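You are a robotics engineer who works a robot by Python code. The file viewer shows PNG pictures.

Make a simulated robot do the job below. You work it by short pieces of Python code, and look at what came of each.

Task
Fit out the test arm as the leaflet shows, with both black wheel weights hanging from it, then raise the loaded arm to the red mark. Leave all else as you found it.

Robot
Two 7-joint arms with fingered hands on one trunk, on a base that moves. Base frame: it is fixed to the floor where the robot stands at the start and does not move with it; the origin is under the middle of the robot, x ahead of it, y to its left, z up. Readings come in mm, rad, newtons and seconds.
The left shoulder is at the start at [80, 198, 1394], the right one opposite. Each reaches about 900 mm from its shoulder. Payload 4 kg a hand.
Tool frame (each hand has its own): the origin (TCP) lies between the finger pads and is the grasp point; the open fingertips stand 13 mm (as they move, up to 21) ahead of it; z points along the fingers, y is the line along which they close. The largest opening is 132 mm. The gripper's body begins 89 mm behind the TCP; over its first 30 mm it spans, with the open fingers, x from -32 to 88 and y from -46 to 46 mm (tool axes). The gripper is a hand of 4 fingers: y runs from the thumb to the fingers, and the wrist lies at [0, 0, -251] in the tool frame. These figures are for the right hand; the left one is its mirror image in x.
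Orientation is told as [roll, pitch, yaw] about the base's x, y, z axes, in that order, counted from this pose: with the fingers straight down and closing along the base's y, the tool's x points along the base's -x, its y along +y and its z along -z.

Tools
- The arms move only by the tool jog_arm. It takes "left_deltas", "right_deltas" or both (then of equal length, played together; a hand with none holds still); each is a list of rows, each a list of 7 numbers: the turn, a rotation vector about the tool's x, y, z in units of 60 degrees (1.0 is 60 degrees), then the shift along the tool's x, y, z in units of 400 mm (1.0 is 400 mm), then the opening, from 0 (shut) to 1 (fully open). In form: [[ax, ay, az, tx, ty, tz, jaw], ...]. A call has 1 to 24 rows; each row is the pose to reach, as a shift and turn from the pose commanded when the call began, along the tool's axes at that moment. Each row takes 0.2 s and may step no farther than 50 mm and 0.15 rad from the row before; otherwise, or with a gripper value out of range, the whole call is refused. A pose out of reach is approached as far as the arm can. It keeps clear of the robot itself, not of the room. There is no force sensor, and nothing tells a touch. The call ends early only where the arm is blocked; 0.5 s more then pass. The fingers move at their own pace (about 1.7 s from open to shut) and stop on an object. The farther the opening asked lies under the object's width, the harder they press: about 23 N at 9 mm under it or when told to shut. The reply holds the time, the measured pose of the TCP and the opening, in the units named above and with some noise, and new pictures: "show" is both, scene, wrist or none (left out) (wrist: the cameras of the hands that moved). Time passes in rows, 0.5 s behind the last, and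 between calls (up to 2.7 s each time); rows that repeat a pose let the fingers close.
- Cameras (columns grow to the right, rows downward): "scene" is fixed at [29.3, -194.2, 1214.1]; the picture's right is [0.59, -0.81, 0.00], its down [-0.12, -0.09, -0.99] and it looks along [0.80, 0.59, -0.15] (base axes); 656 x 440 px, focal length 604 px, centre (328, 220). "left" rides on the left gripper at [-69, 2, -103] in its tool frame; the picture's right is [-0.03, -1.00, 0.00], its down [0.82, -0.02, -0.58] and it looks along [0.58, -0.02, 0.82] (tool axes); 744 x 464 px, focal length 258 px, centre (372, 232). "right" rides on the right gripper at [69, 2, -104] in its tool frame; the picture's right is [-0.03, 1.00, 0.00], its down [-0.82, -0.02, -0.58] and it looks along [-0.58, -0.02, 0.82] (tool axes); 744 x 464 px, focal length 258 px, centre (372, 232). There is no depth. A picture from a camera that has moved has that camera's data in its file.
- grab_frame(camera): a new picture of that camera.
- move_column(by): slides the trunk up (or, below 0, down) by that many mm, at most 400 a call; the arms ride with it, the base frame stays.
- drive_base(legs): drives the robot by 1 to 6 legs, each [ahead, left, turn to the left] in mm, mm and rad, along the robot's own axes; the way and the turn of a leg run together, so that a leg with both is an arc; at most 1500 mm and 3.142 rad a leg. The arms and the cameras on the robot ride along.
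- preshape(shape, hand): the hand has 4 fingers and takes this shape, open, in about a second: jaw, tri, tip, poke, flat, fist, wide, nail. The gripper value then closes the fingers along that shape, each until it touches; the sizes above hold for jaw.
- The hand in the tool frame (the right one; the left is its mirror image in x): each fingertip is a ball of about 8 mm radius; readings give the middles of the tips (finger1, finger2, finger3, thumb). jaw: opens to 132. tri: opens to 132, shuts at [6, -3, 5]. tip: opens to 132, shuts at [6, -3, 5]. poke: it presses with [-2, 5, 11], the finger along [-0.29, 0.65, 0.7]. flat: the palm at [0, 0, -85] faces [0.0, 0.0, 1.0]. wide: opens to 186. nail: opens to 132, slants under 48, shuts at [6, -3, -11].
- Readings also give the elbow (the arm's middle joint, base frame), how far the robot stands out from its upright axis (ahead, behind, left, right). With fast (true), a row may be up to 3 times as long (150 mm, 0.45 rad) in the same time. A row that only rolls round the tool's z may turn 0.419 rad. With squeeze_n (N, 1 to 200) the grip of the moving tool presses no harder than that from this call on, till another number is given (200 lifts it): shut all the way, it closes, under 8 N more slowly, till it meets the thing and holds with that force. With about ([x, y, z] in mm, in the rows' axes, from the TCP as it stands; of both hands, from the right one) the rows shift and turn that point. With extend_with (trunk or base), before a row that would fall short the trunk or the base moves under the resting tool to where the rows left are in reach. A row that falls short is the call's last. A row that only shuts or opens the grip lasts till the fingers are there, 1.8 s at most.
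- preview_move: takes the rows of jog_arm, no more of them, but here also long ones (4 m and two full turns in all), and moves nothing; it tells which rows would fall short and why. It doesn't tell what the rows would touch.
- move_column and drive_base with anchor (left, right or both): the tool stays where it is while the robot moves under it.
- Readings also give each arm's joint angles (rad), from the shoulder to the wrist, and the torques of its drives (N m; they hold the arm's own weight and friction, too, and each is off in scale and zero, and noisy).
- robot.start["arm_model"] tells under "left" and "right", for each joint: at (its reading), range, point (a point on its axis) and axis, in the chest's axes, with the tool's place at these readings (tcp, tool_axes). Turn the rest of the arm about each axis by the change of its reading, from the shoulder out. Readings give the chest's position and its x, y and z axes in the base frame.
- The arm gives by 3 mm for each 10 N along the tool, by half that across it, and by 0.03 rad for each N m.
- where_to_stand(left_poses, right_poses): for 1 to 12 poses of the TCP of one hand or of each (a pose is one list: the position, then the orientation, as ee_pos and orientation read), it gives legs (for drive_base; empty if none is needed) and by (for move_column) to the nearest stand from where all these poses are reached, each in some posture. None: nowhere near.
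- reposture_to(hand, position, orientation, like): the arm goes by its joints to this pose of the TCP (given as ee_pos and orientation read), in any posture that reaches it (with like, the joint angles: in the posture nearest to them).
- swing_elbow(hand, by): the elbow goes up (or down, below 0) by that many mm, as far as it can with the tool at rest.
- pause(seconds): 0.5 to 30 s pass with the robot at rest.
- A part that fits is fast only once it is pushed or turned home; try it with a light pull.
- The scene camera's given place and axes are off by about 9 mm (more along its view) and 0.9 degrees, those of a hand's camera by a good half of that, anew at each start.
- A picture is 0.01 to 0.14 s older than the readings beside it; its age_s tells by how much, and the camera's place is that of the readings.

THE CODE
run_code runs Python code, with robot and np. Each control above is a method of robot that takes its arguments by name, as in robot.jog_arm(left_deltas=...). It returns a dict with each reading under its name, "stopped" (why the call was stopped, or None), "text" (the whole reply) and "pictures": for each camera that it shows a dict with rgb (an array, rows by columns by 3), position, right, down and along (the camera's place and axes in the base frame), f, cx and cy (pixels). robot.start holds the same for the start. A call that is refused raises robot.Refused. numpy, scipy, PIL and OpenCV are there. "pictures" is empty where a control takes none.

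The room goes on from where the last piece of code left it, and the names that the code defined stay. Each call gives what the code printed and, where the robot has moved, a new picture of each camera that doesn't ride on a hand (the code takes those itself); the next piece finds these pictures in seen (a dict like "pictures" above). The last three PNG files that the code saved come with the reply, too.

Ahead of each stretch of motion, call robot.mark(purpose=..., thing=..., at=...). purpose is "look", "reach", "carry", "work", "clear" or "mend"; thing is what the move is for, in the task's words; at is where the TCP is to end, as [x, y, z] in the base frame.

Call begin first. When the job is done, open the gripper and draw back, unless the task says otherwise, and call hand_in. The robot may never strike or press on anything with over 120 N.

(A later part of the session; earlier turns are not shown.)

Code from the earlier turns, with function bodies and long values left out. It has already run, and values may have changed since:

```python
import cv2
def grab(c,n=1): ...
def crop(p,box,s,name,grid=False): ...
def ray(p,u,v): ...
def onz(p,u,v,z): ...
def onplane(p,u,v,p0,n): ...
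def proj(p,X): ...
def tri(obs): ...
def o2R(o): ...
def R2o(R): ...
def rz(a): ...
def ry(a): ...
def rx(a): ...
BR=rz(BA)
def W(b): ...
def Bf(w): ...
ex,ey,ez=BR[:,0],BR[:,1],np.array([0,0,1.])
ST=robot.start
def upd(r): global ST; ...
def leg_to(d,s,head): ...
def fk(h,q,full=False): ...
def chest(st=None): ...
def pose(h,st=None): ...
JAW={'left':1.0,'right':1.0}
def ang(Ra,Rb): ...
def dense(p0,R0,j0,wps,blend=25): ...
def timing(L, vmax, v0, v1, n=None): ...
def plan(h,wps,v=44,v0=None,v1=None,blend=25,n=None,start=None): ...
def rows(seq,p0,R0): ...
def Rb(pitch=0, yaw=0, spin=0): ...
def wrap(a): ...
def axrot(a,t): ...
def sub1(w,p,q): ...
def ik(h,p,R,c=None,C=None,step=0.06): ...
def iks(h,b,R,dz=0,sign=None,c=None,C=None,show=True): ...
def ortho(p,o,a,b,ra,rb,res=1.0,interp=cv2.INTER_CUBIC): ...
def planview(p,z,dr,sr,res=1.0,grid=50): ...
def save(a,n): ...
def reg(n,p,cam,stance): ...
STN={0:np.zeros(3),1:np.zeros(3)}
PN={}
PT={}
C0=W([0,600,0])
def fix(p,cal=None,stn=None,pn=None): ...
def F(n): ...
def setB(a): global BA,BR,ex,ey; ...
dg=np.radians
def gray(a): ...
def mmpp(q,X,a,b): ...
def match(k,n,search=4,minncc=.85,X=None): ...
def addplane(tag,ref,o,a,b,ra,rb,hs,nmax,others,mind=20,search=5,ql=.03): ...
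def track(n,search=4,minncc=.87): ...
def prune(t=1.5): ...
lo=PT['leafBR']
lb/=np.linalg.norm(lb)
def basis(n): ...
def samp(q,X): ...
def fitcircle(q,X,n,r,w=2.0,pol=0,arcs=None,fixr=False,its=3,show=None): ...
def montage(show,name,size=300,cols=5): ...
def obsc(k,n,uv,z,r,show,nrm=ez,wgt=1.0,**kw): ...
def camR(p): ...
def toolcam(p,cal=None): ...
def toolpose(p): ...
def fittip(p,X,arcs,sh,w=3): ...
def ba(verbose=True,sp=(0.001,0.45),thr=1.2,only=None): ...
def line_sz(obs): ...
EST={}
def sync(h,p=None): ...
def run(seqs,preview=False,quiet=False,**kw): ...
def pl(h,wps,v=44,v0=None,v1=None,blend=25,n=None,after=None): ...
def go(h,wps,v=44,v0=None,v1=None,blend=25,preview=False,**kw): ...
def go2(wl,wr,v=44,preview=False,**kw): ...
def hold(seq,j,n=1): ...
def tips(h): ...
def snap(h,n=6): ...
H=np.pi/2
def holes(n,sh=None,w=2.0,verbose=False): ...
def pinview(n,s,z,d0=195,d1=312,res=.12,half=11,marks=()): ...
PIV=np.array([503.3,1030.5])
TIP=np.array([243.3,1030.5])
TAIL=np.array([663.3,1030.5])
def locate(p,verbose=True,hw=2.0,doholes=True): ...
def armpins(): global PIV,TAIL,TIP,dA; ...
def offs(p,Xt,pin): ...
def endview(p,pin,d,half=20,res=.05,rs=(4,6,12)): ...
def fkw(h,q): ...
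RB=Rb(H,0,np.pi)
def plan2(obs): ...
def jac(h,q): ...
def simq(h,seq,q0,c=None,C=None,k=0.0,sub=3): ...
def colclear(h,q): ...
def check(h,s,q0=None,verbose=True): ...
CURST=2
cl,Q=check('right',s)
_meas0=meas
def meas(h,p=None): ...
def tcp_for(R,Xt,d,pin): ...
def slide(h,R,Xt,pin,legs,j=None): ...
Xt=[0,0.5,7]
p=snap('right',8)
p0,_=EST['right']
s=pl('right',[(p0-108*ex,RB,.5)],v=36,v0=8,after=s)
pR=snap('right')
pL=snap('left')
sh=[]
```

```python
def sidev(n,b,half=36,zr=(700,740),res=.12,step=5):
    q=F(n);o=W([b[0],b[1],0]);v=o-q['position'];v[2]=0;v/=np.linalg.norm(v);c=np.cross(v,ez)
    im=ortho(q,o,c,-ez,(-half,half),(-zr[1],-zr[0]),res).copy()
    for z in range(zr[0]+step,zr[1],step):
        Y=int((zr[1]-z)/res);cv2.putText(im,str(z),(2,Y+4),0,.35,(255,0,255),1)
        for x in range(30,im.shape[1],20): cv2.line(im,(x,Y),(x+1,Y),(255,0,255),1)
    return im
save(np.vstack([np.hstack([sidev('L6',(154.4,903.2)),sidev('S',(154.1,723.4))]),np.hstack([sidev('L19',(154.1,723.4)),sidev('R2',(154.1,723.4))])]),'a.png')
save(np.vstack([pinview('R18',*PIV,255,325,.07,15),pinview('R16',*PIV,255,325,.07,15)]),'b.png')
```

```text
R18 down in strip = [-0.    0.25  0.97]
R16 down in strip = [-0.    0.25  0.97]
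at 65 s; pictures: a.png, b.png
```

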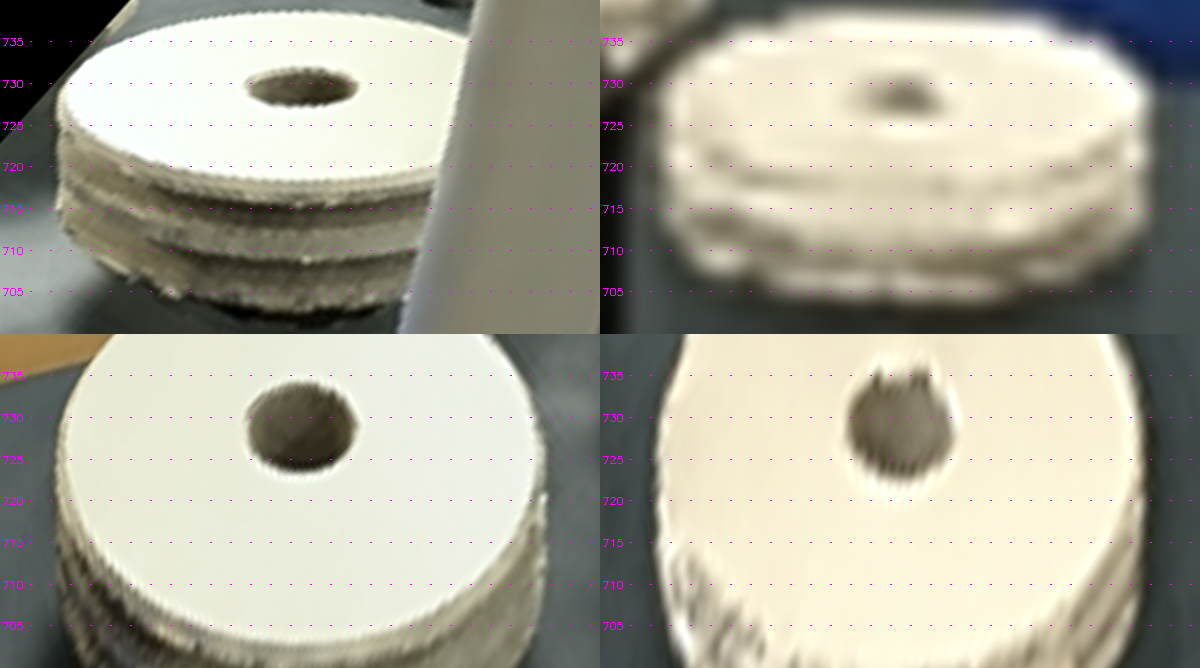

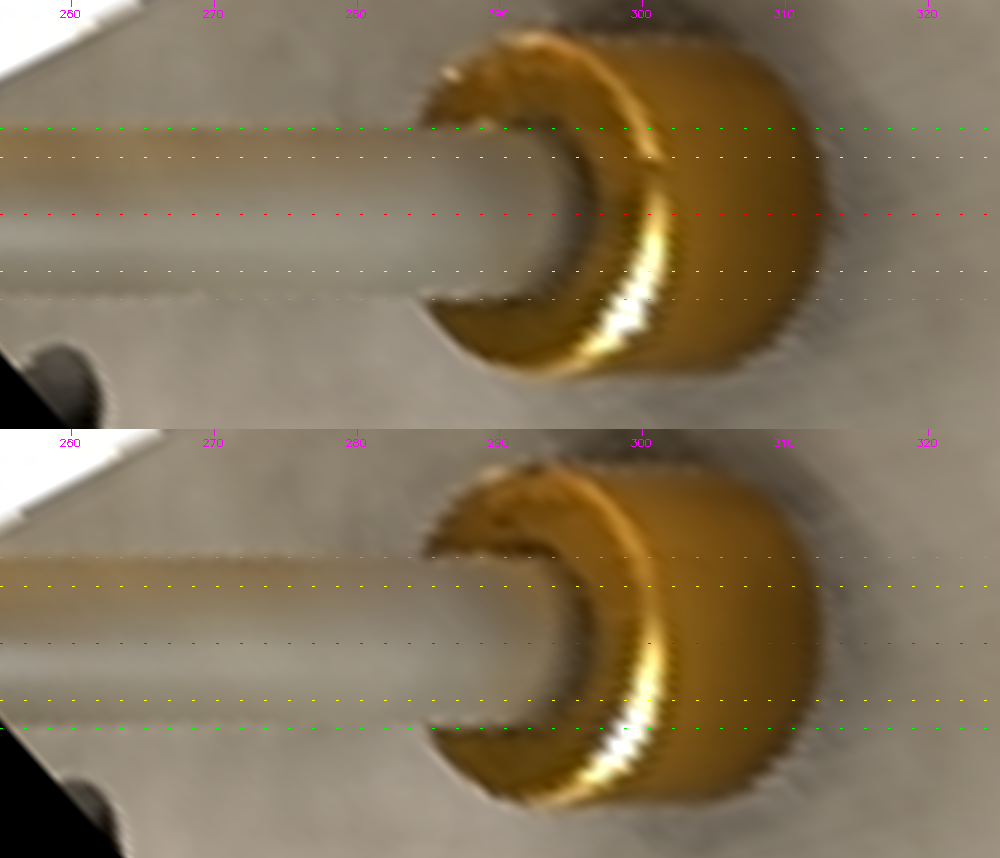

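```python
sync('left',L19);b=Bf(PT['pul3']);RD=Rb(0)
robot.mark(purpose='reach',thing='white pulley',at=W([b[0],b[1],726.5]).tolist())
s=pl('left',[(W([b[0],b[1],760]),RD,.53),(W([b[0],b[1],726.5]),RD,.5)],v=20,v1=4,blend=5)
s=hold(s,.5);s=hold(s,0,2)
run({'left':s});tips('left')
robot.mark(purpose='carry',thing='white pulley',at=W([278,*PIV]).tolist())
p0,_=meas('left')
go('left',[(EST['left'][0]+[0,0,32],RD,0)],v=12,v0=4,v1=10);tips('left')
p=snap('left');crop(p,(250,110,510,330),5,'a.png',20)
def held(p,r,z0,arcs=None,pol=0,w=2.5,xy=(0,0),sh=None,fixr=False):
    c=toolcam(p);X,rr,e=fitcircle(c,[xy[0],xy[1],z0],ez,r,pol=pol,arcs=arcs,w=w,show=sh,fixr=fixr,its=4);print('held',X.round(2),'r %.2f e %.2f'%(rr,e));return X,rr
sh=[];held(p,6.4,-2.5,pol=1,sh=sh);held(p,29,-2.5,pol=-1,sh=sh,arcs=[(-25,25),(70,110),(155,205)]);montage(sh,'b.png',400)
```

```text
sync left [-0.1  0.4  0.2] [-0.2  0.3  1.4]
left at [154.7 905.  727.3] err [0.3 1.7 0.8] rot [-0. -3. -0.] grip 41.5 q [-0.19 -0.35  1.19  0.95  0.8  -2.24  2.57] t 69.3
left tips [[-17.5, 28.4, 5.4], [18.2, 28.0, 5.5], [17.7, -27.7, 5.1], [-19.5, -26.9, 5.0]] w 41.5
left at [153.7 904.5 759.5] err [-0.7  1.3  1. ] rot [ 0. -4. -0.] grip 41.5 q [-0.19 -0.38  1.3   0.93  0.87 -2.34  2.64] t 70.5
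left tips [[-17.5, 28.4, 5.4], [18.2, 28.0, 5.5], [17.7, -27.7, 5.1], [-18.9, -27.8, 4.3]] w 41.5
pic L20
held [ 0.45  0.44 -2.5 ] r 6.91 e 0.11
held [ 0.2   0.19 -2.5 ] r 28.44 e 0.12
at 71 s; pictures: scene, a.png, b.png
```

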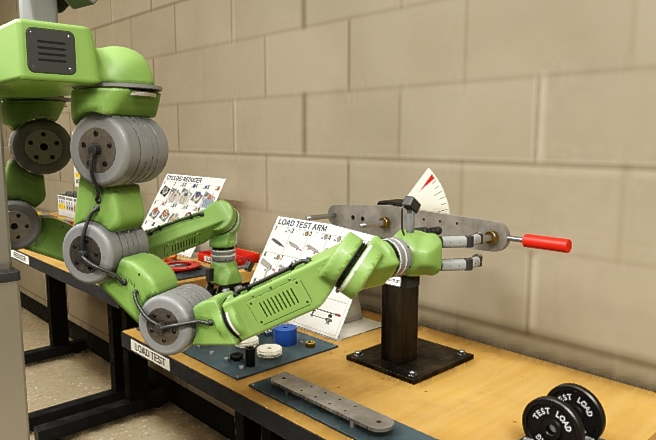

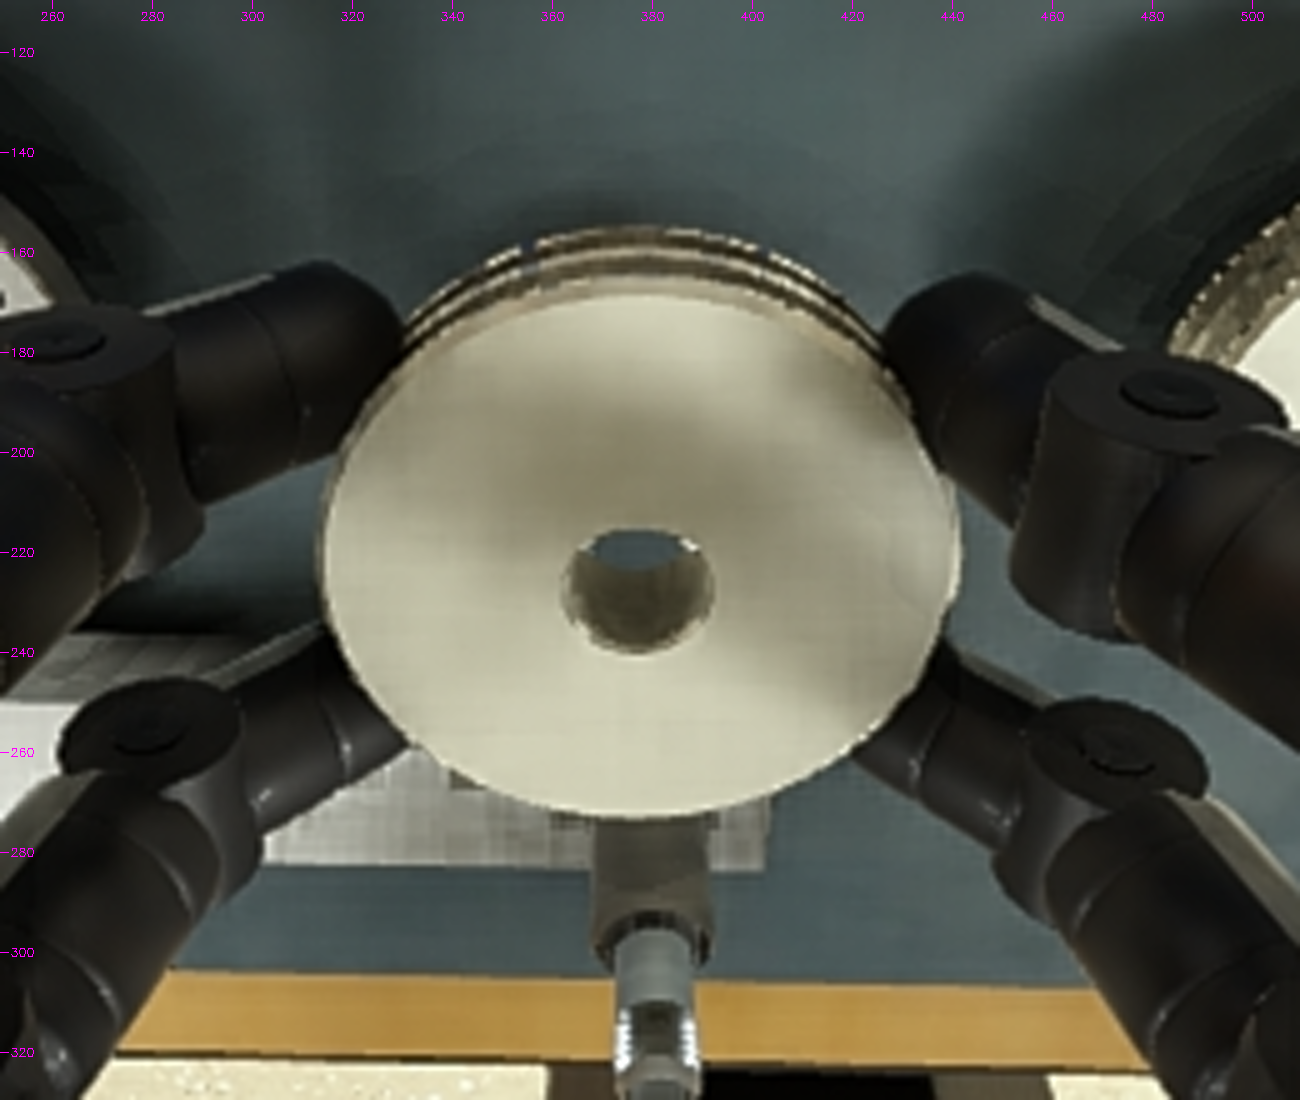

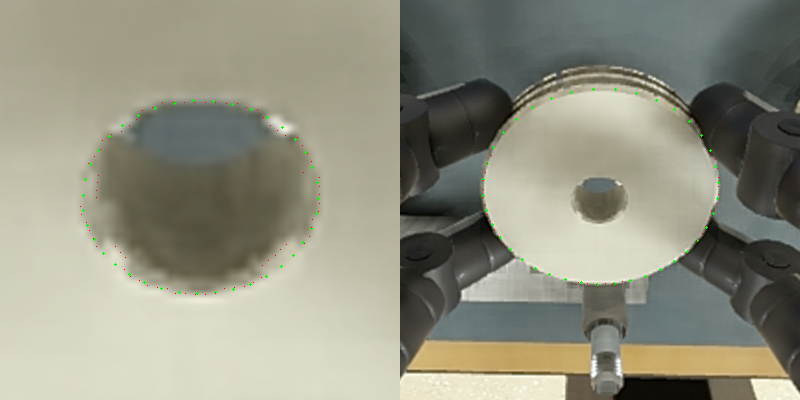

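```python
sync('left')
RL=Rb(H,0,.5)
wl=[(W([150,880,830]),Rb(dg(10),0,.2),0),(W([150,720,960]),Rb(dg(60),0,.45),0),(W([178,530,1030]),RL,0),(W([198,*PIV]),RL,0)]
s=pl('left',wl,v=44,v1=6);cl,Q=check('left',s);r=run({'left':s},preview=True)
def armgap(ql,qr):
    def pts(h,q):
        t,R,p,_=fk(h,q[:7],True);nodes=[p[1],p[2],p[3],p[4],p[5],p[6],t-R[:,2]*90,t];return np.vstack([np.linspace(a,b,6) for a,b in zip(nodes[:-1],nodes[1:])])
    A=pts('left',ql);B=pts('right',qr);return np.linalg.norm(A[:,None]-B[None],axis=2).min()
qr=np.array(ST['right_joint angles']);print('gap',[round(armgap(q,qr)) for q in Q])
```

```text
sync left [-0.7  1.3  1. ] [ 0.1 -3.7 -0.2]
left check: column 44.0 end q [-1.19  0.31  0.68  0.9  -1.03 -1.45  2.72] margins [0.67 0.57 0.25 0.86 1.83 0.48 0.28] miss 0.0 min|q6| 1.45
17 rows: every row is in reach
gap [361, 359, 355, 344, 327, 306, 283, 259, 236, 212, 189, 171, 156, 145, 142, 145, 147]
at 71 s; pictures: scene
```

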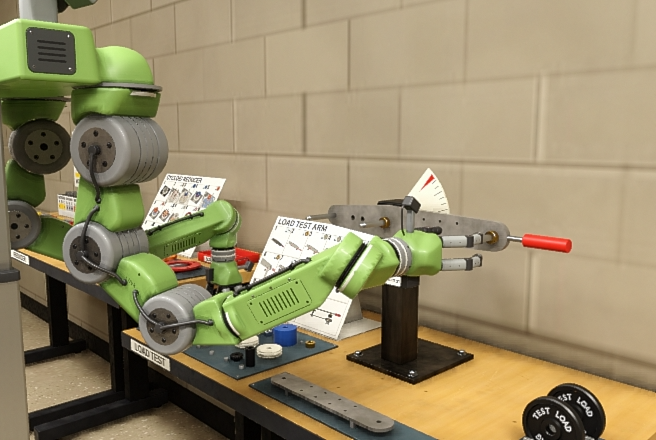

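```python
RL=Rb(H,0,.6)
wl=[(W([150,880,830]),Rb(dg(10),0,.25),0),(W([160,720,960]),Rb(dg(60),0,.55),0),(W([188,540,1030]),RL,0),(W([199,*PIV]),RL,0)]
s=pl('left',wl,v=44,v1=6);run({'left':s});tips('left')
p=snap('left',8);locate(p);armpins()
sh=[];held(p,6.4,-3,pol=0,sh=sh,w=1.5);X,_=held(p,28.4,-3,pol=0,sh=sh,arcs=[(-25,25),(70,110),(155,205)],w=1.5);montage(sh,'b.png',400)
offs(p,[X[0],X[1],5],PIV);crop(p,(0,0,744,464),2,'a.png',50)
```

```text
left at [ 199.1  503.2 1029.9] err [ 0.1 -0.4 -0.5] rot [-2.  1.  3.] grip 41.3 q [-1.19  0.32  0.67  0.91 -1.03 -1.46  2.62] t 74.4
left tips [[-17.5, 28.4, 5.4], [18.2, 28.0, 5.5], [17.7, -27.7, 5.1], [-18.9, -27.8, 4.3]] w 41.3
pic L21
L21 tracked 28 holes 6 med 0.10 max 0.57 pn [ 1.2  0.6 -0.5] [-0.1 -0.1 -0.5] []
PIV [ 503.46 1030.39] TIP [ 243.46 1030.44] TAIL [ 663.46 1030.36] d 303.1 tilt -0.0002 dslope 0.0008
held [-0.8  0.5 -3. ] r 6.36 e 0.06
held [-0.05  0.44 -3.  ] r 27.91 e 0.05
part at [ 203.92  503.44 1029.97] off pin (s,z) [-0.02 -0.43] axis [ 1.     0.002 -0.002]
at 74 s; pictures: scene, b.png, a.png
```

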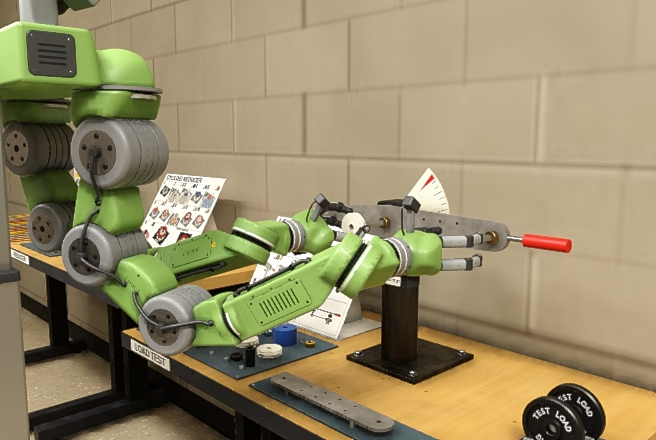

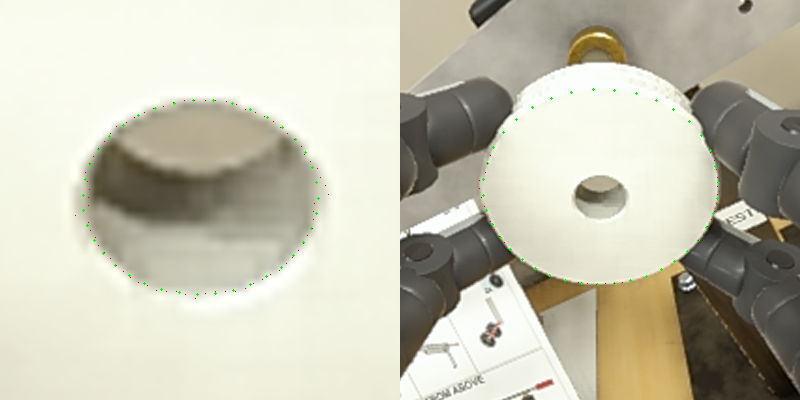

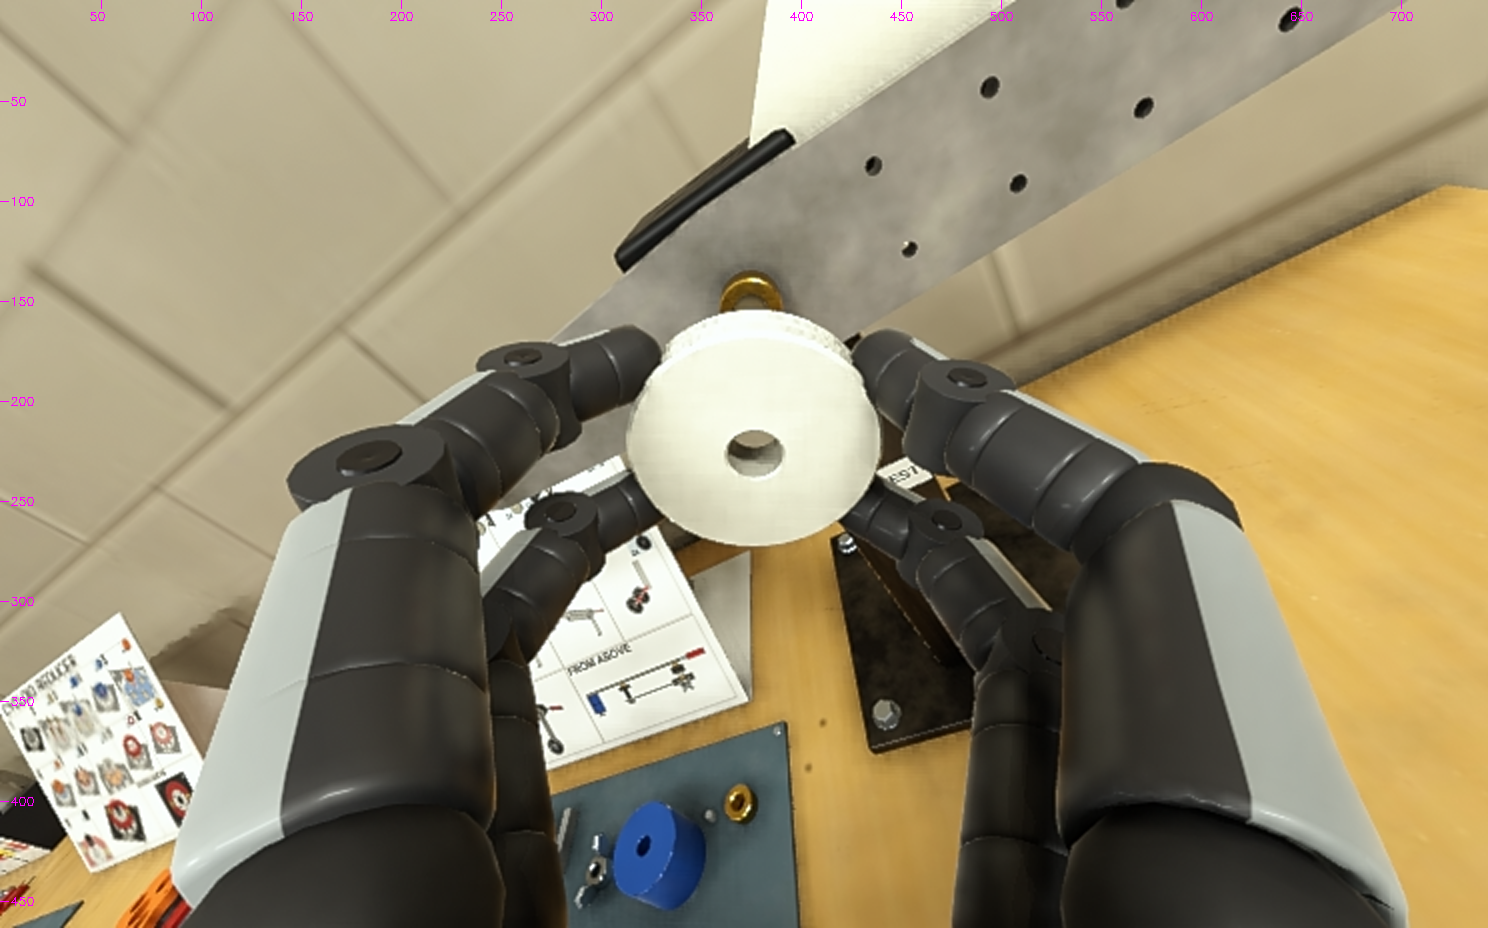

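```python
sync('left',L21);Xt=[0,.4,5]
s=slide('left',RL,Xt,PIV,[(217,8,5,5),(230,3.5,3.5,3.5)]);run({'left':s})
e=BR.T@(meas('left')[0]-EST['left'][0])
if e[0]>-2:
    s=slide('left',RL,Xt,PIV,[(273,16,8,6),(282.3,3.5,3.5,2)]);run({'left':s})
tips('left')
p=snap('left',8);locate(p);offs(p,[0,.4,12.5],PIV);crop(p,(0,0,744,464),2,'a.png',50)
sh=[];held(p,27.9,-3,pol=0,sh=sh,arcs=[(-25,25),(155,205)],w=1.5,fixr=True)
pR=snap('right');locate(pR);save(pinview(pR['name'],*PIV,225,330,.1,35),'b.png')
```

```text
sync left [-0.1 -0.5 -0.7] [-2.1  1.5  1.8]
left at [ 230.2  503.8 1030.4] err [0.2 0.7 0.2] rot [-2.  3.  2.] grip 41.4 q [-1.13  0.38  0.64  0.86 -1.04 -1.39  2.6 ] t 76.5
left at [ 279.5  502.6 1029.8] err [-2.8 -0.5 -0.4] rot [-1.  2. -5.] grip 41.4 q [-1.05  0.49  0.56  0.77 -1.07 -1.27  2.6 ] t 78.8
left tips [[-17.5, 28.4, 5.4], [18.2, 28.0, 5.5], [17.7, -27.7, 5.1], [-18.9, -27.8, 4.3]] w 41.4
pic L22
L22 tracked 27 holes 5 med 0.08 max 0.46 pn [ 1.1 -1.6 -0.7] [ 0.9 -0.4  0.7] []
part at [ 292.55  502.89 1030.25] off pin (s,z) [-0.57 -0.14] axis [ 1.    -0.006 -0.002]
held [ 0.26  0.46 -3.  ] r 27.90 e 0.15
pic R23
R23 tracked 23 holes 7 med 0.10 max 0.28 pn [ 1.  -0.8  0.8] [-0.5  0.3 -0.2] []
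R23 down in strip = [0.   0.25 0.97]
at 79 s; pictures: scene, a.png, b.png
```

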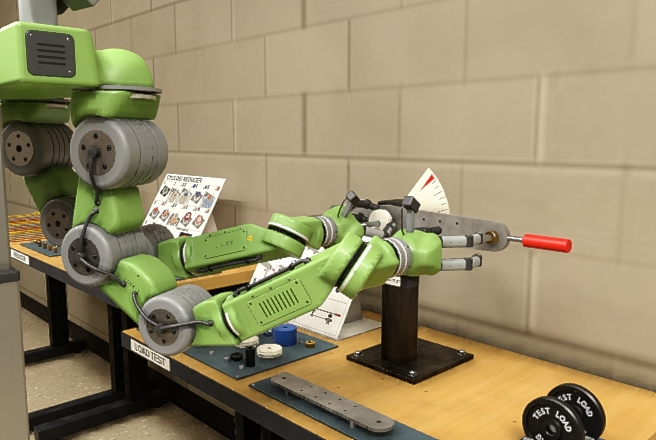

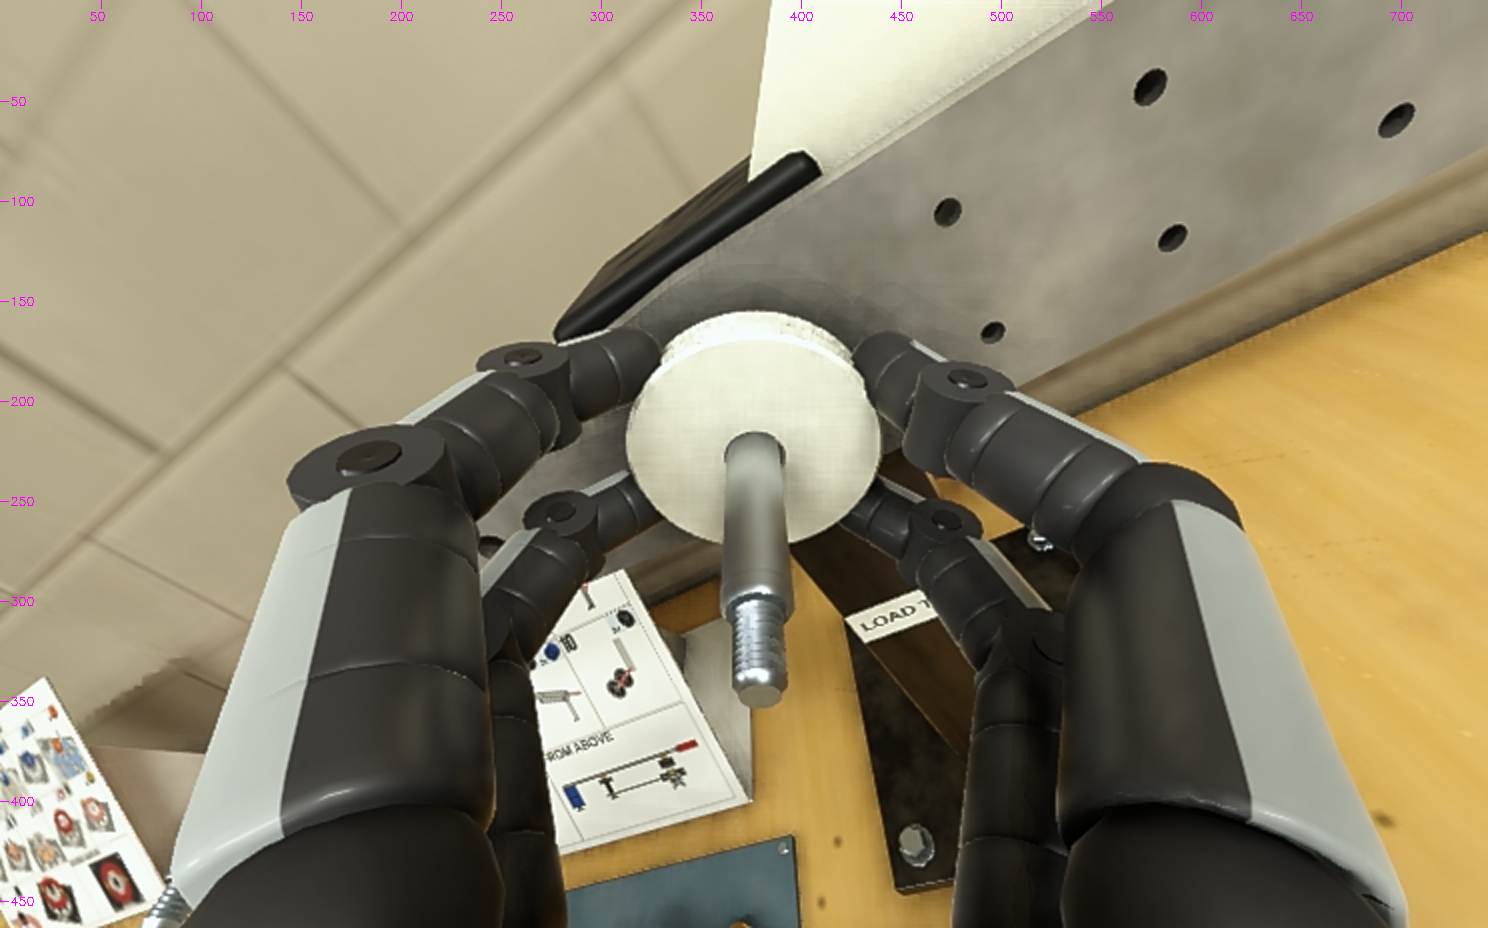

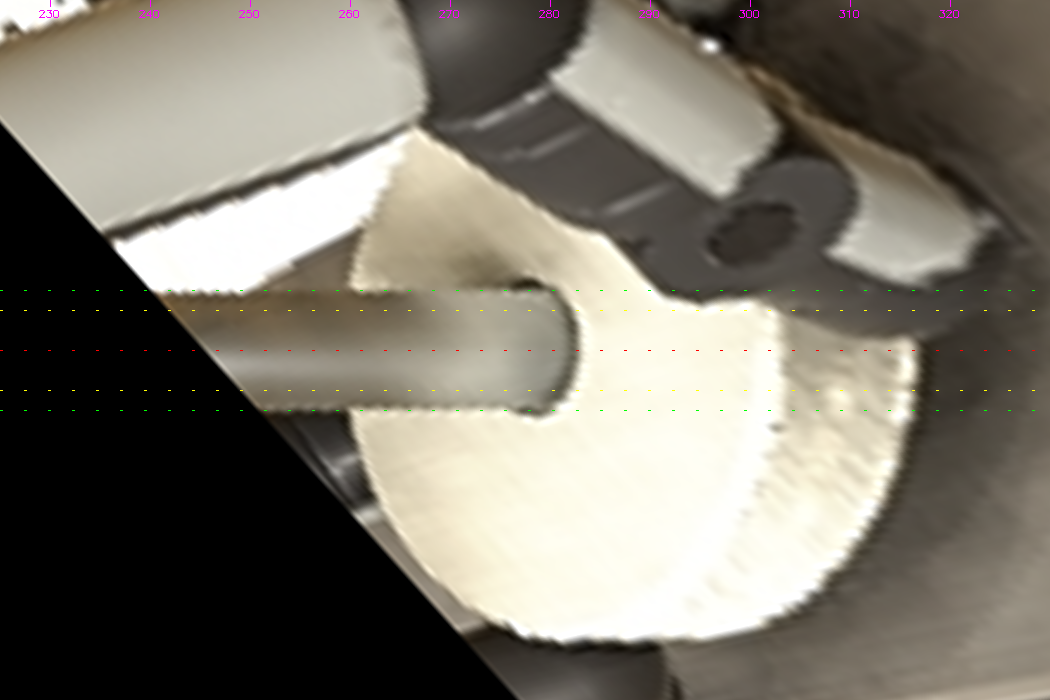

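```python
def release(h,j,back,relax=3.0,v=40,then=(),blend=25):
    p0,R=EST[h];z=R[:,2]
    s=[(p0-relax*z,R,j),(p0-(relax+.3)*z,R,j)]
    return pl(h,[(p0-back*z,R,j)]+list(then),v=v,v0=7,after=s,blend=blend)
def delay(h,n,s): return [(EST[h][0],EST[h][1],JAW[h])]*n+s
def gaps(sl,sr):
    N=max(len(sl),len(sr));sl=sl+[sl[-1]]*(N-len(sl));sr=sr+[sr[-1]]*(N-len(sr))
    A=check('left',sl)[1];B=check('right',sr)[1];g=[round(armgap(a,b)) for a,b in zip(A,B)];print('gaps',g);return min(g)
sync('right',R23)
sl=release('left',.5,100,v=44,then=[(W([160,720,970]),Rb(dg(60),0,.55),.4),(W([140,940,880]),Rb(dg(15),0,.3),.3),(W([135,1020,850]),Rb(0,0,.2),.3)])
RP=Rb(0,0,np.pi-.3);b=Bf(PT['pul1'])
sr=delay('right',7,pl('right',[(W([170,400,990]),Rb(dg(70),0,np.pi-.1),.5),(W([154,650,860]),Rb(dg(15),0,np.pi-.3),.5),(W([b[0],b[1],785]),RP,.5)]))
gaps(sl,sr);run({'left':sl,'right':sr},preview=True)
```

```text
sync right [-0.1  0.1 -0.1] [ 1.7  1.4 -1.7]
left check: column 9.0 end q [ 0.12 -0.5   1.61  0.92  1.19 -2.74  2.46] margins [0.67 0.48 0.04 0.74 1.67 0.12 0.39] miss 0.0 min|q6| 1.27
right check: column -15.0 end q [-0.34 -0.3   1.42  0.72  0.87 -2.34  2.47] margins [0.79 0.29 0.11 0.68 1.15 0.51 0.53] miss 0.0 min|q6| 1.36
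gaps [199, 198, 195, 178, 150, 141, 154, 170, 190, 216, 246, 278, 312, 343, 366, 370, 374, 380, 369, 349, 323, 306, 297]
23 rows: every row is in reach
at 79 s; pictures: scene
```

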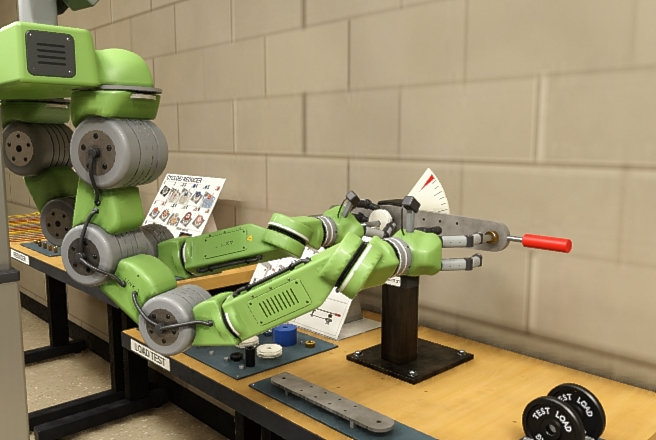

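```python
from scipy.spatial import cKDTree
def cyl(c0,c1,r,st=6):
    c0,c1=np.array(c0,float),np.array(c1,float);L=np.linalg.norm(c1-c0);n=(c1-c0)/L;a=np.cross(n,[.3,.5,.8]);a/=np.linalg.norm(a);b=np.cross(n,a);out=[]
    def ring(c,r): t=np.linspace(0,2*np.pi,max(int(2*np.pi*r/st),6),endpoint=False);return c+r*(np.cos(t)[:,None]*a+np.sin(t)[:,None]*b)
    for t in np.linspace(0,1,max(int(L/st),1)+1): out.append(ring(c0+t*(c1-c0),r))
    for c in(c0,c1):
        for rr in np.arange(0,r,st): out.append(ring(c,rr))
    return np.vstack(out)
def box(lo,hi,st=8):
    g=[np.linspace(a,b,max(int((b-a)/st),1)+1) for a,b in zip(lo,hi)];G=np.stack(np.meshgrid(*g,indexing='ij'),-1).reshape(-1,3)
    return G[np.any((G==np.array(lo))|(G==np.array(hi)),1)]
def vc(d,s,r,z1,z0=706): return cyl([d,s,z0],[d,s,z1],r)
def hc(pin,d0,d1,r): return cyl([d0,*pin],[d1,*pin],r)
u,v=np.meshgrid(np.arange(0,405,8.),np.arange(0,305,8.));LEAF=Bf(lo+u.reshape(-1,1)*ey+v.reshape(-1,1)*lb)
SC={'tipPin':hc(TIP,211,303,6),'pivPin':np.vstack([hc(PIV,220.8,303,6),hc(PIV,277,291,29)]),'tailPin':hc(TAIL,215,303,6),
'arm':box([303,215,1000],[315,686,1061]),'post':np.vstack([box([335,470,715],[415,540,1070]),box([286,405,700],[500,604,718])]),'dial':box([322,350,1030],[330,503,1160]),'handle':cyl([308,215,1030],[308,80,1030],13),
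'leaflet':LEAF,'nbench':box([-10,1163,765],[500,1200,800],12),'blue1':vc(257.3,944.6,30,746),'blue2':vc(245.2,776.8,30,746),'pul1':vc(154.1,723.4,29,729),'pul2':vc(154.2,813.3,29,729),
'disc':vc(157,995,27,722),'hanger':np.vstack([box([76,880,706],[107,1120,723]),vc(92,899,7,775)]),'spacer':vc(92,720,10,750),'nut2':vc(88,765,15,720),'nut3':vc(284,1100.6,15,721),'nut1':vc(80.4,125,15,720),
'wing':box([222,842,706],[275,862,728]),'clamp':box([145,1055,706],[178,1108,720]),'bush2':vc(271,713,12,718),'plate':box([48,286,712],[100,600,725]),'weights':np.vstack([cyl([205,68,762],[222,68,762],52),cyl([285,68,762],[302,68,762],52)])}
def spheres(h,q,j,held=None):
    c,C=chest();t,R,pts,_=fk(h,q[:7],True);t=c+C@t;R=C@R;pts=c+pts@C.T;sx=-1 if h=='left' else 1;y=8+66*j
    S_=[(p,52,'fore') for p in np.linspace(pts[3],pts[5],9)]+[(pts[3],80,'elbow'),(pts[5],58,'wrist')]+[(t+R[:,2]*z,46,'hand') for z in(-215,-185,-155,-125)]+[(t+R@[sx*72,2,-112],22,'cam')]
    for x in(-18,18):
        for sg in(-1,1):
            nodes=np.array([[x,sg*25,-85],[x,sg*(35+.45*y),-45],[x,sg*(y+16-.2*y),-13],[x,sg*y,5]])
            for a,b,r in zip(nodes[:-1],nodes[1:],(12,10,8)): S_+=[(t+R@p,r,'finger') for p in np.linspace(a,b,4)]
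    if held is not None: S_+=[(t+R@np.array(p[:3],float),p[3],'held') for p in held]
    return S_
def clearance(h,s,Q,held=None,skip=(),lim=25):
    trees={k:cKDTree(v) for k,v in SC.items() if k not in skip};best={}
    for i,(q,x) in enumerate(zip(Q,s)):
        S_=spheres(h,q,x[2],held);P_=Bf(np.array([a[0] for a in S_]));r=np.array([a[1] for a in S_])
        for k,T in trees.items():
            d=T.query(P_)[0]-r;m=d.argmin()
            if d[m]<best.get(k,(lim,))[0]: best[k]=(round(d[m]),S_[m][2],i)
        d=np.where((P_[:,0]>-r)&(P_[:,1]>-r),P_[:,2]-r-706,99);m=d.argmin()
        if d[m]<best.get('bench',(lim,))[0]: best['bench']=(round(d[m]),S_[m][2],i)
    print('  near:',best,'of',len(s));return best
def chk(h,s,held=None,skip=(),q0=None):
    cl,Q=check(h,s,q0);clearance(h,s,Q,held,skip);return Q
def wp(w,R,j=None): return (W(w)+251*R[:,2],R,j)
PI=np.pi
def path_r_tip2mat(spin,j):
    return [wp((10,285,1030),Rb(dg(42),0,PI+spin*.3),j),wp((95,430,1040),Rb(dg(8),0,PI+spin*.6),j),wp((120,640,1040),Rb(0,0,PI+spin),j)]
sr=pl('right',path_r_tip2mat(-.3,.45)+[(W([135,715,788]),RP,.45),(W([b[0],b[1],780]),RP,.45)]);chk('right',sr)
sl=release('left',.5,100,v=44,then=[wp((10,680,1030),Rb(dg(40),0,.55),.4),wp((120,880,1040),Rb(dg(10),0,.35),.3),(W([150,1030,810]),Rb(0,0,.2),.3)]);chk('left',sl)
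sr=delay('right',5,sr);gaps(sl,sr)
```

```text
right check: column 9.0 end q [-0.34 -0.28  1.36  0.78  0.88 -2.37  2.48] margins [0.8  0.57 0.18 0.74 1.19 0.42 0.5 ] miss 0.0 min|q6| 1.4
  near: {'tailPin': (24, 'wrist', 19)} of 20
left check: column 24.0 end q [ 0.14 -0.39  1.4   0.97  1.07 -2.61  2.32] margins [0.66 0.71 0.26 0.74 1.79 0.26 0.39] miss 0.0 min|q6| 1.27
  near: {'pivPin': (8, 'finger', 2), 'arm': (11, 'finger', 0)} of 22
left check: column 24.0 end q [ 0.14 -0.39  1.4   0.97  1.07 -2.61  2.32] margins [0.66 0.71 0.26 0.74 1.79 0.26 0.39] miss 0.0 min|q6| 1.27
right check: column 9.0 end q [-0.34 -0.28  1.36  0.78  0.88 -2.37  2.48] margins [0.79 0.57 0.18 0.74 1.15 0.42 0.5 ] miss 0.0 min|q6| 1.36
gaps [199, 198, 195, 179, 152, 139, 148, 161, 176, 196, 219, 244, 273, 304, 334, 360, 376, 383, 387, 390, 393, 368, 329, 309, 305]
at 79 s; pictures: none, as the robot has not moved
```

```python
def path_r_tip2mat(spin,j):
    return [wp((35,270,1030),Rb(dg(38),0,PI+spin*.3),j),wp((118,400,1035),Rb(dg(6),0,PI+spin*.6),j),wp((125,640,1035),Rb(0,0,PI+spin),j)]
sr=delay('right',5,pl('right',path_r_tip2mat(-.3,.47)+[(W([138,715,786]),RP,.47),(W([b[0],b[1],778]),RP,.47)]));chk('right',sr);g=gaps(sl,sr)
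robot.mark(purpose='reach',thing='white pulley',at=W([b[0],b[1],727]).tolist())
run({'left':sl,'right':sr})
pR=snap('right');pL=snap('left');sh=[]
obsc('pul1',pR['name'],proj(F(pR['name']),PT['pul1']),729,28.5,sh,pol=-1,arcs=[(20,160)],w=3.5)
locate(pR,doholes=False);print(Bf(toolpose(pR)[0]),Bf(PT['pul1']))
crop(pR,(0,0,744,464),2,'a.png',50);crop(pL,(0,0,744,464),2,'b.png',50)
```

```text
right check: column 15.0 end q [-0.34 -0.28  1.36  0.77  0.87 -2.35  2.47] margins [0.79 0.62 0.19 0.73 1.15 0.44 0.52] miss 0.0 min|q6| 1.36
  near: {'spacer': (23, 'finger', 23), 'tailPin': (24, 'wrist', 25)} of 26
left check: column 24.0 end q [ 0.14 -0.39  1.4   0.97  1.07 -2.61  2.32] margins [0.66 0.71 0.26 0.74 1.79 0.26 0.39] miss 0.0 min|q6| 1.27
right check: column 15.0 end q [-0.34 -0.28  1.36  0.77  0.87 -2.35  2.47] margins [0.79 0.62 0.19 0.73 1.15 0.44 0.52] miss 0.0 min|q6| 1.36
gaps [199, 198, 195, 179, 152, 139, 148, 160, 176, 196, 219, 245, 273, 305, 335, 362, 375, 379, 381, 380, 385, 390, 372, 332, 310, 306]
left at [ 151.3 1031.1  810.8] err [1.3 1.1 0.8] rot [ 0. -1. -3.] grip 40.1 q [ 0.13 -0.42  1.42  0.97  1.05 -2.59  2.31] t 85.7
right at [152.9 721.1 773. ] err [-1.2 -2.2 -5. ] rot [-7. -1.  3.] grip 62.7 q [-0.34 -0.32  1.38  0.78  0.85 -2.33  2.45] t 85.7
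pic R24
pic L25
pul1 R24 [155.7 724.8 729. ] r 29.10 e 0.09
R24 tracked 2 holes 0 med 0.19 max 0.27 pn [-0.3  0.5 -0.2] [-0.6 -0.4  0.2] []
[152.774 721.229 773.045] [154.567 723.865 728.822]
at 86 s; pictures: scene, a.png, b.png
```

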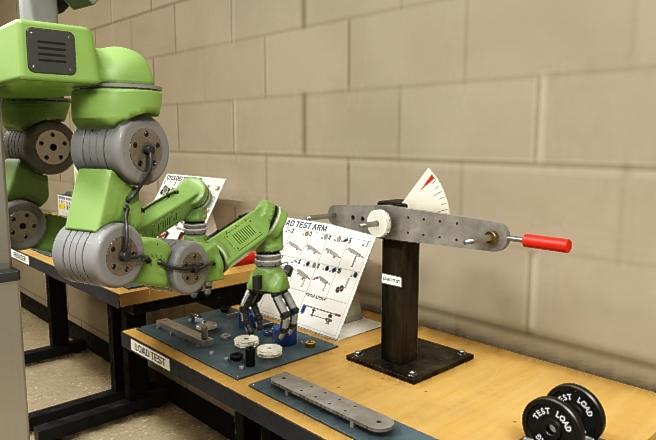

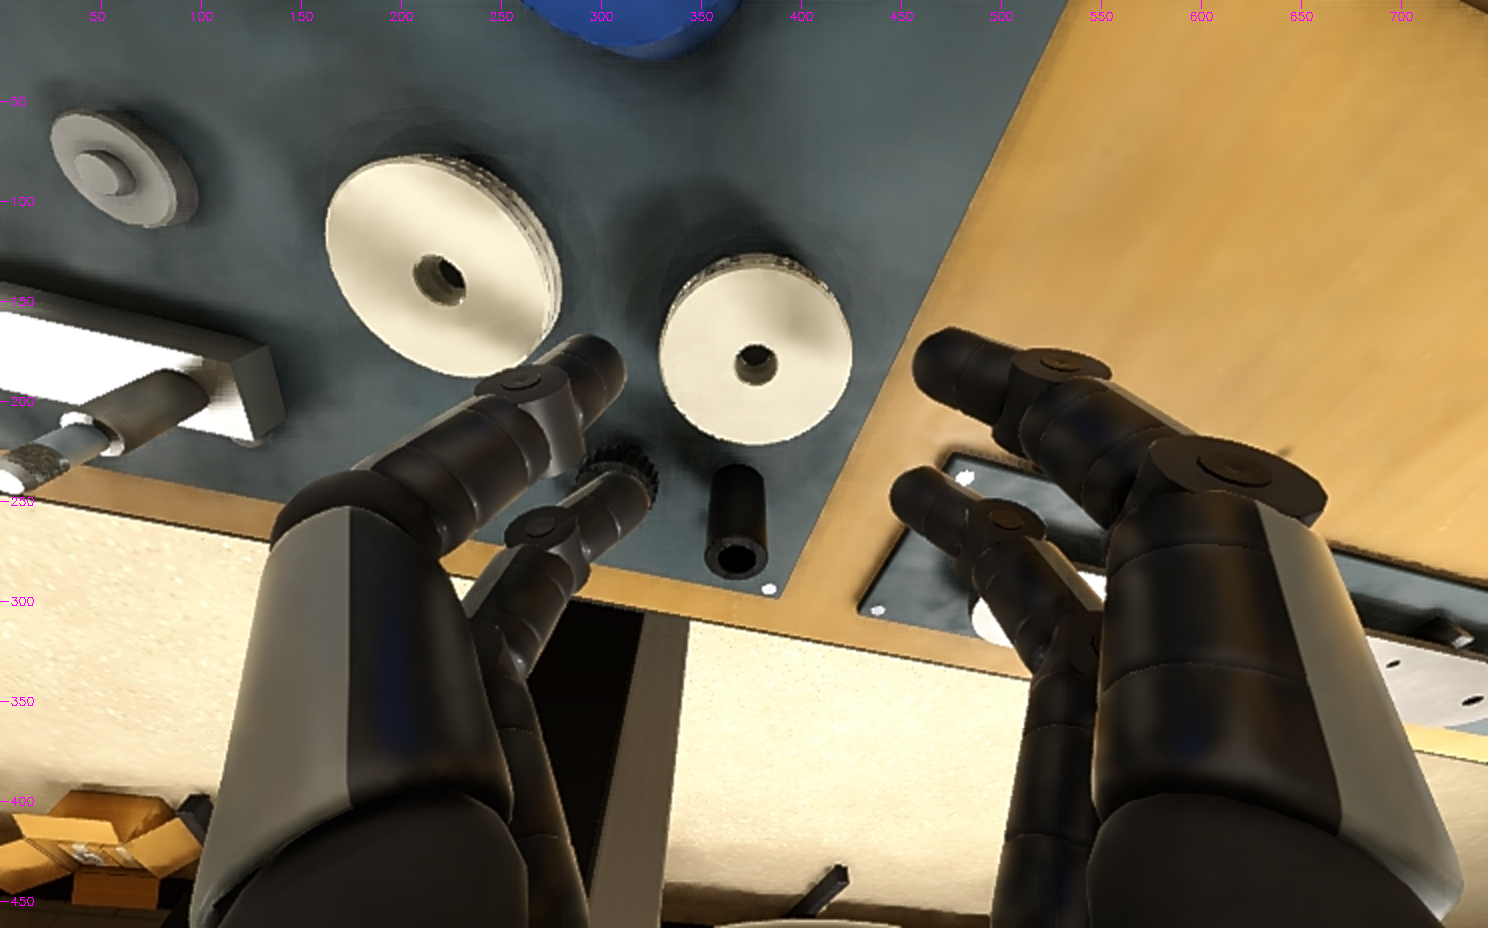

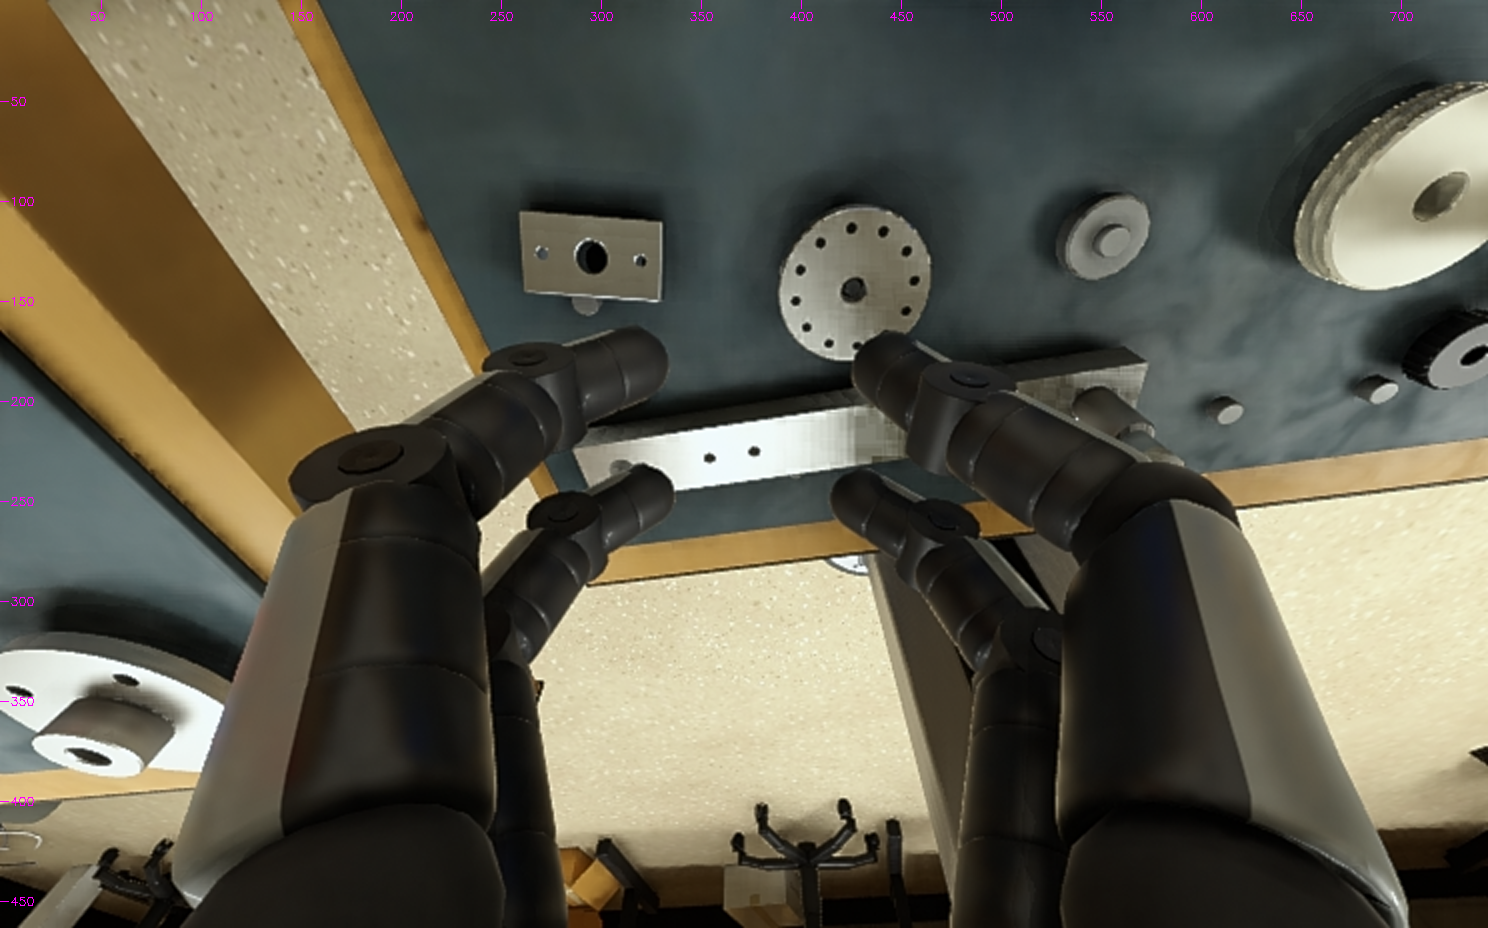

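```python
def pick(h,b,R,z,j,thing,zpre=None,v=18,nclose=2,**kw):
    robot.mark(purpose='reach',thing=thing,at=W([b[0],b[1],z]).tolist())
    z0=Bf(EST[h][0])[2]
    s=pl(h,[(W([b[0],b[1],zpre or (z+.6*(z0-z))]),R,j),(W([b[0],b[1],z]),R,j)],v=v,v1=4,blend=5)
    s=hold(s,j);s=hold(s,0,nclose);run({h:s},**kw);tips(h)
def lift(h,dz,then,v=44,v1=6,blend=25):
    p0,R=EST[h];s=pl(h,[(p0+[0,0,dz],R,None)],v=12,v0=4,v1=12)
    return pl(h,then,v=v,v0=20,v1=v1,after=s,blend=blend)
sync('right',R24);b=Bf(PT['pul1'])
pick('right',b,RP,726.3,.47,'white pulley');SC.pop('pul1')
HP=[(0,0,5,29)]
def path_r_mat2tip(spin): return [x[:2]+(None,) for x in path_r_tip2mat(spin,0)[::-1]]
s=lift('right',16,[(W([150,720,775]),RP,0)]+path_r_mat2tip(-.3)+[(W([178,243.5,1025]),Rb(dg(88),0,PI),0),(W([190,*TIP]),RB,0)])
Q=chk('right',s,[(0,0,5,12),(18,0,5,11),(-18,0,5,11)])
if 35<ST['right_grip_width']<48:
    robot.mark(purpose='carry',thing='white pulley',at=W([279,*TIP]).tolist())
    run({'right':s});tips('right')
    p=snap('right',8);locate(p);armpins()
    sh=[];held(p,6.4,-3,pol=0,sh=sh,w=1.5);X,_=held(p,28,-3,pol=0,sh=sh,arcs=[(-25,25),(70,110),(155,205)],w=1.5);montage(sh,'b.png',400)
    offs(p,[X[0],X[1],5],TIP);crop(p,(0,0,744,464),2,'a.png',50)
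```

```text
sync right [-1.4 -2.  -5. ] [-6.8 -0.2  2.8]
right at [155.4 724.1 727.2] err [0.9 0.2 0.9] rot [-3.  0.  2.] grip 40.6 q [-0.34 -0.28  1.24  0.79  0.75 -2.17  2.35] t 88.5
right tips [[18.3, 28.1, 3.6], [-17.9, 28.1, 5.4], [-17.9, -28.2, 5.4], [18.8, -26.7, 5.3]] w 40.6
right check: column 14.0 end q [ 1.07 -0.22  0.96  1.29  1.72 -1.35  0.89] margins [0.78 0.6  0.19 0.74 1.14 0.46 0.59] miss 0.0 min|q6| 1.35
  near: {'spacer': (23, 'held', 3), 'bench': (6, 'held', 0), 'tailPin': (20, 'wrist', 4), 'tipPin': (4, 'held', 24)} of 25
right at [ 190.2  243.2 1032.9] err [ 0.2 -0.2  2.5] rot [ 3. -2. -3.] grip 40.1 q [ 1.07 -0.26  1.03  1.26  1.72 -1.35  0.89] t 95.4
right tips [[18.1, 27.2, 4.3], [-17.9, 28.1, 5.4], [-17.7, -29.1, 5.0], [19.4, -25.7, 3.3]] w 40.1
pic R26
R26 tracked 44 holes 8 med 0.07 max 0.19 pn [-0.1 -0.3 -0.7] [ 0.3  0.5 -0.2] []
PIV [ 503.34 1030.35] TIP [ 243.34 1030.42] TAIL [ 663.34 1030.3 ] d 303.33 tilt -0.0003 dslope 0.0015
held [-1.77  0.6  -3.  ] r 6.32 e 0.06
held [-2.3   0.55 -3.  ] r 28.04 e 0.09
part at [ 195.65  243.52 1030.54] off pin (s,z) [0.17 0.12] axis [ 1.    -0.003  0.003]
at 95 s; pictures: scene, b.png, a.png
```

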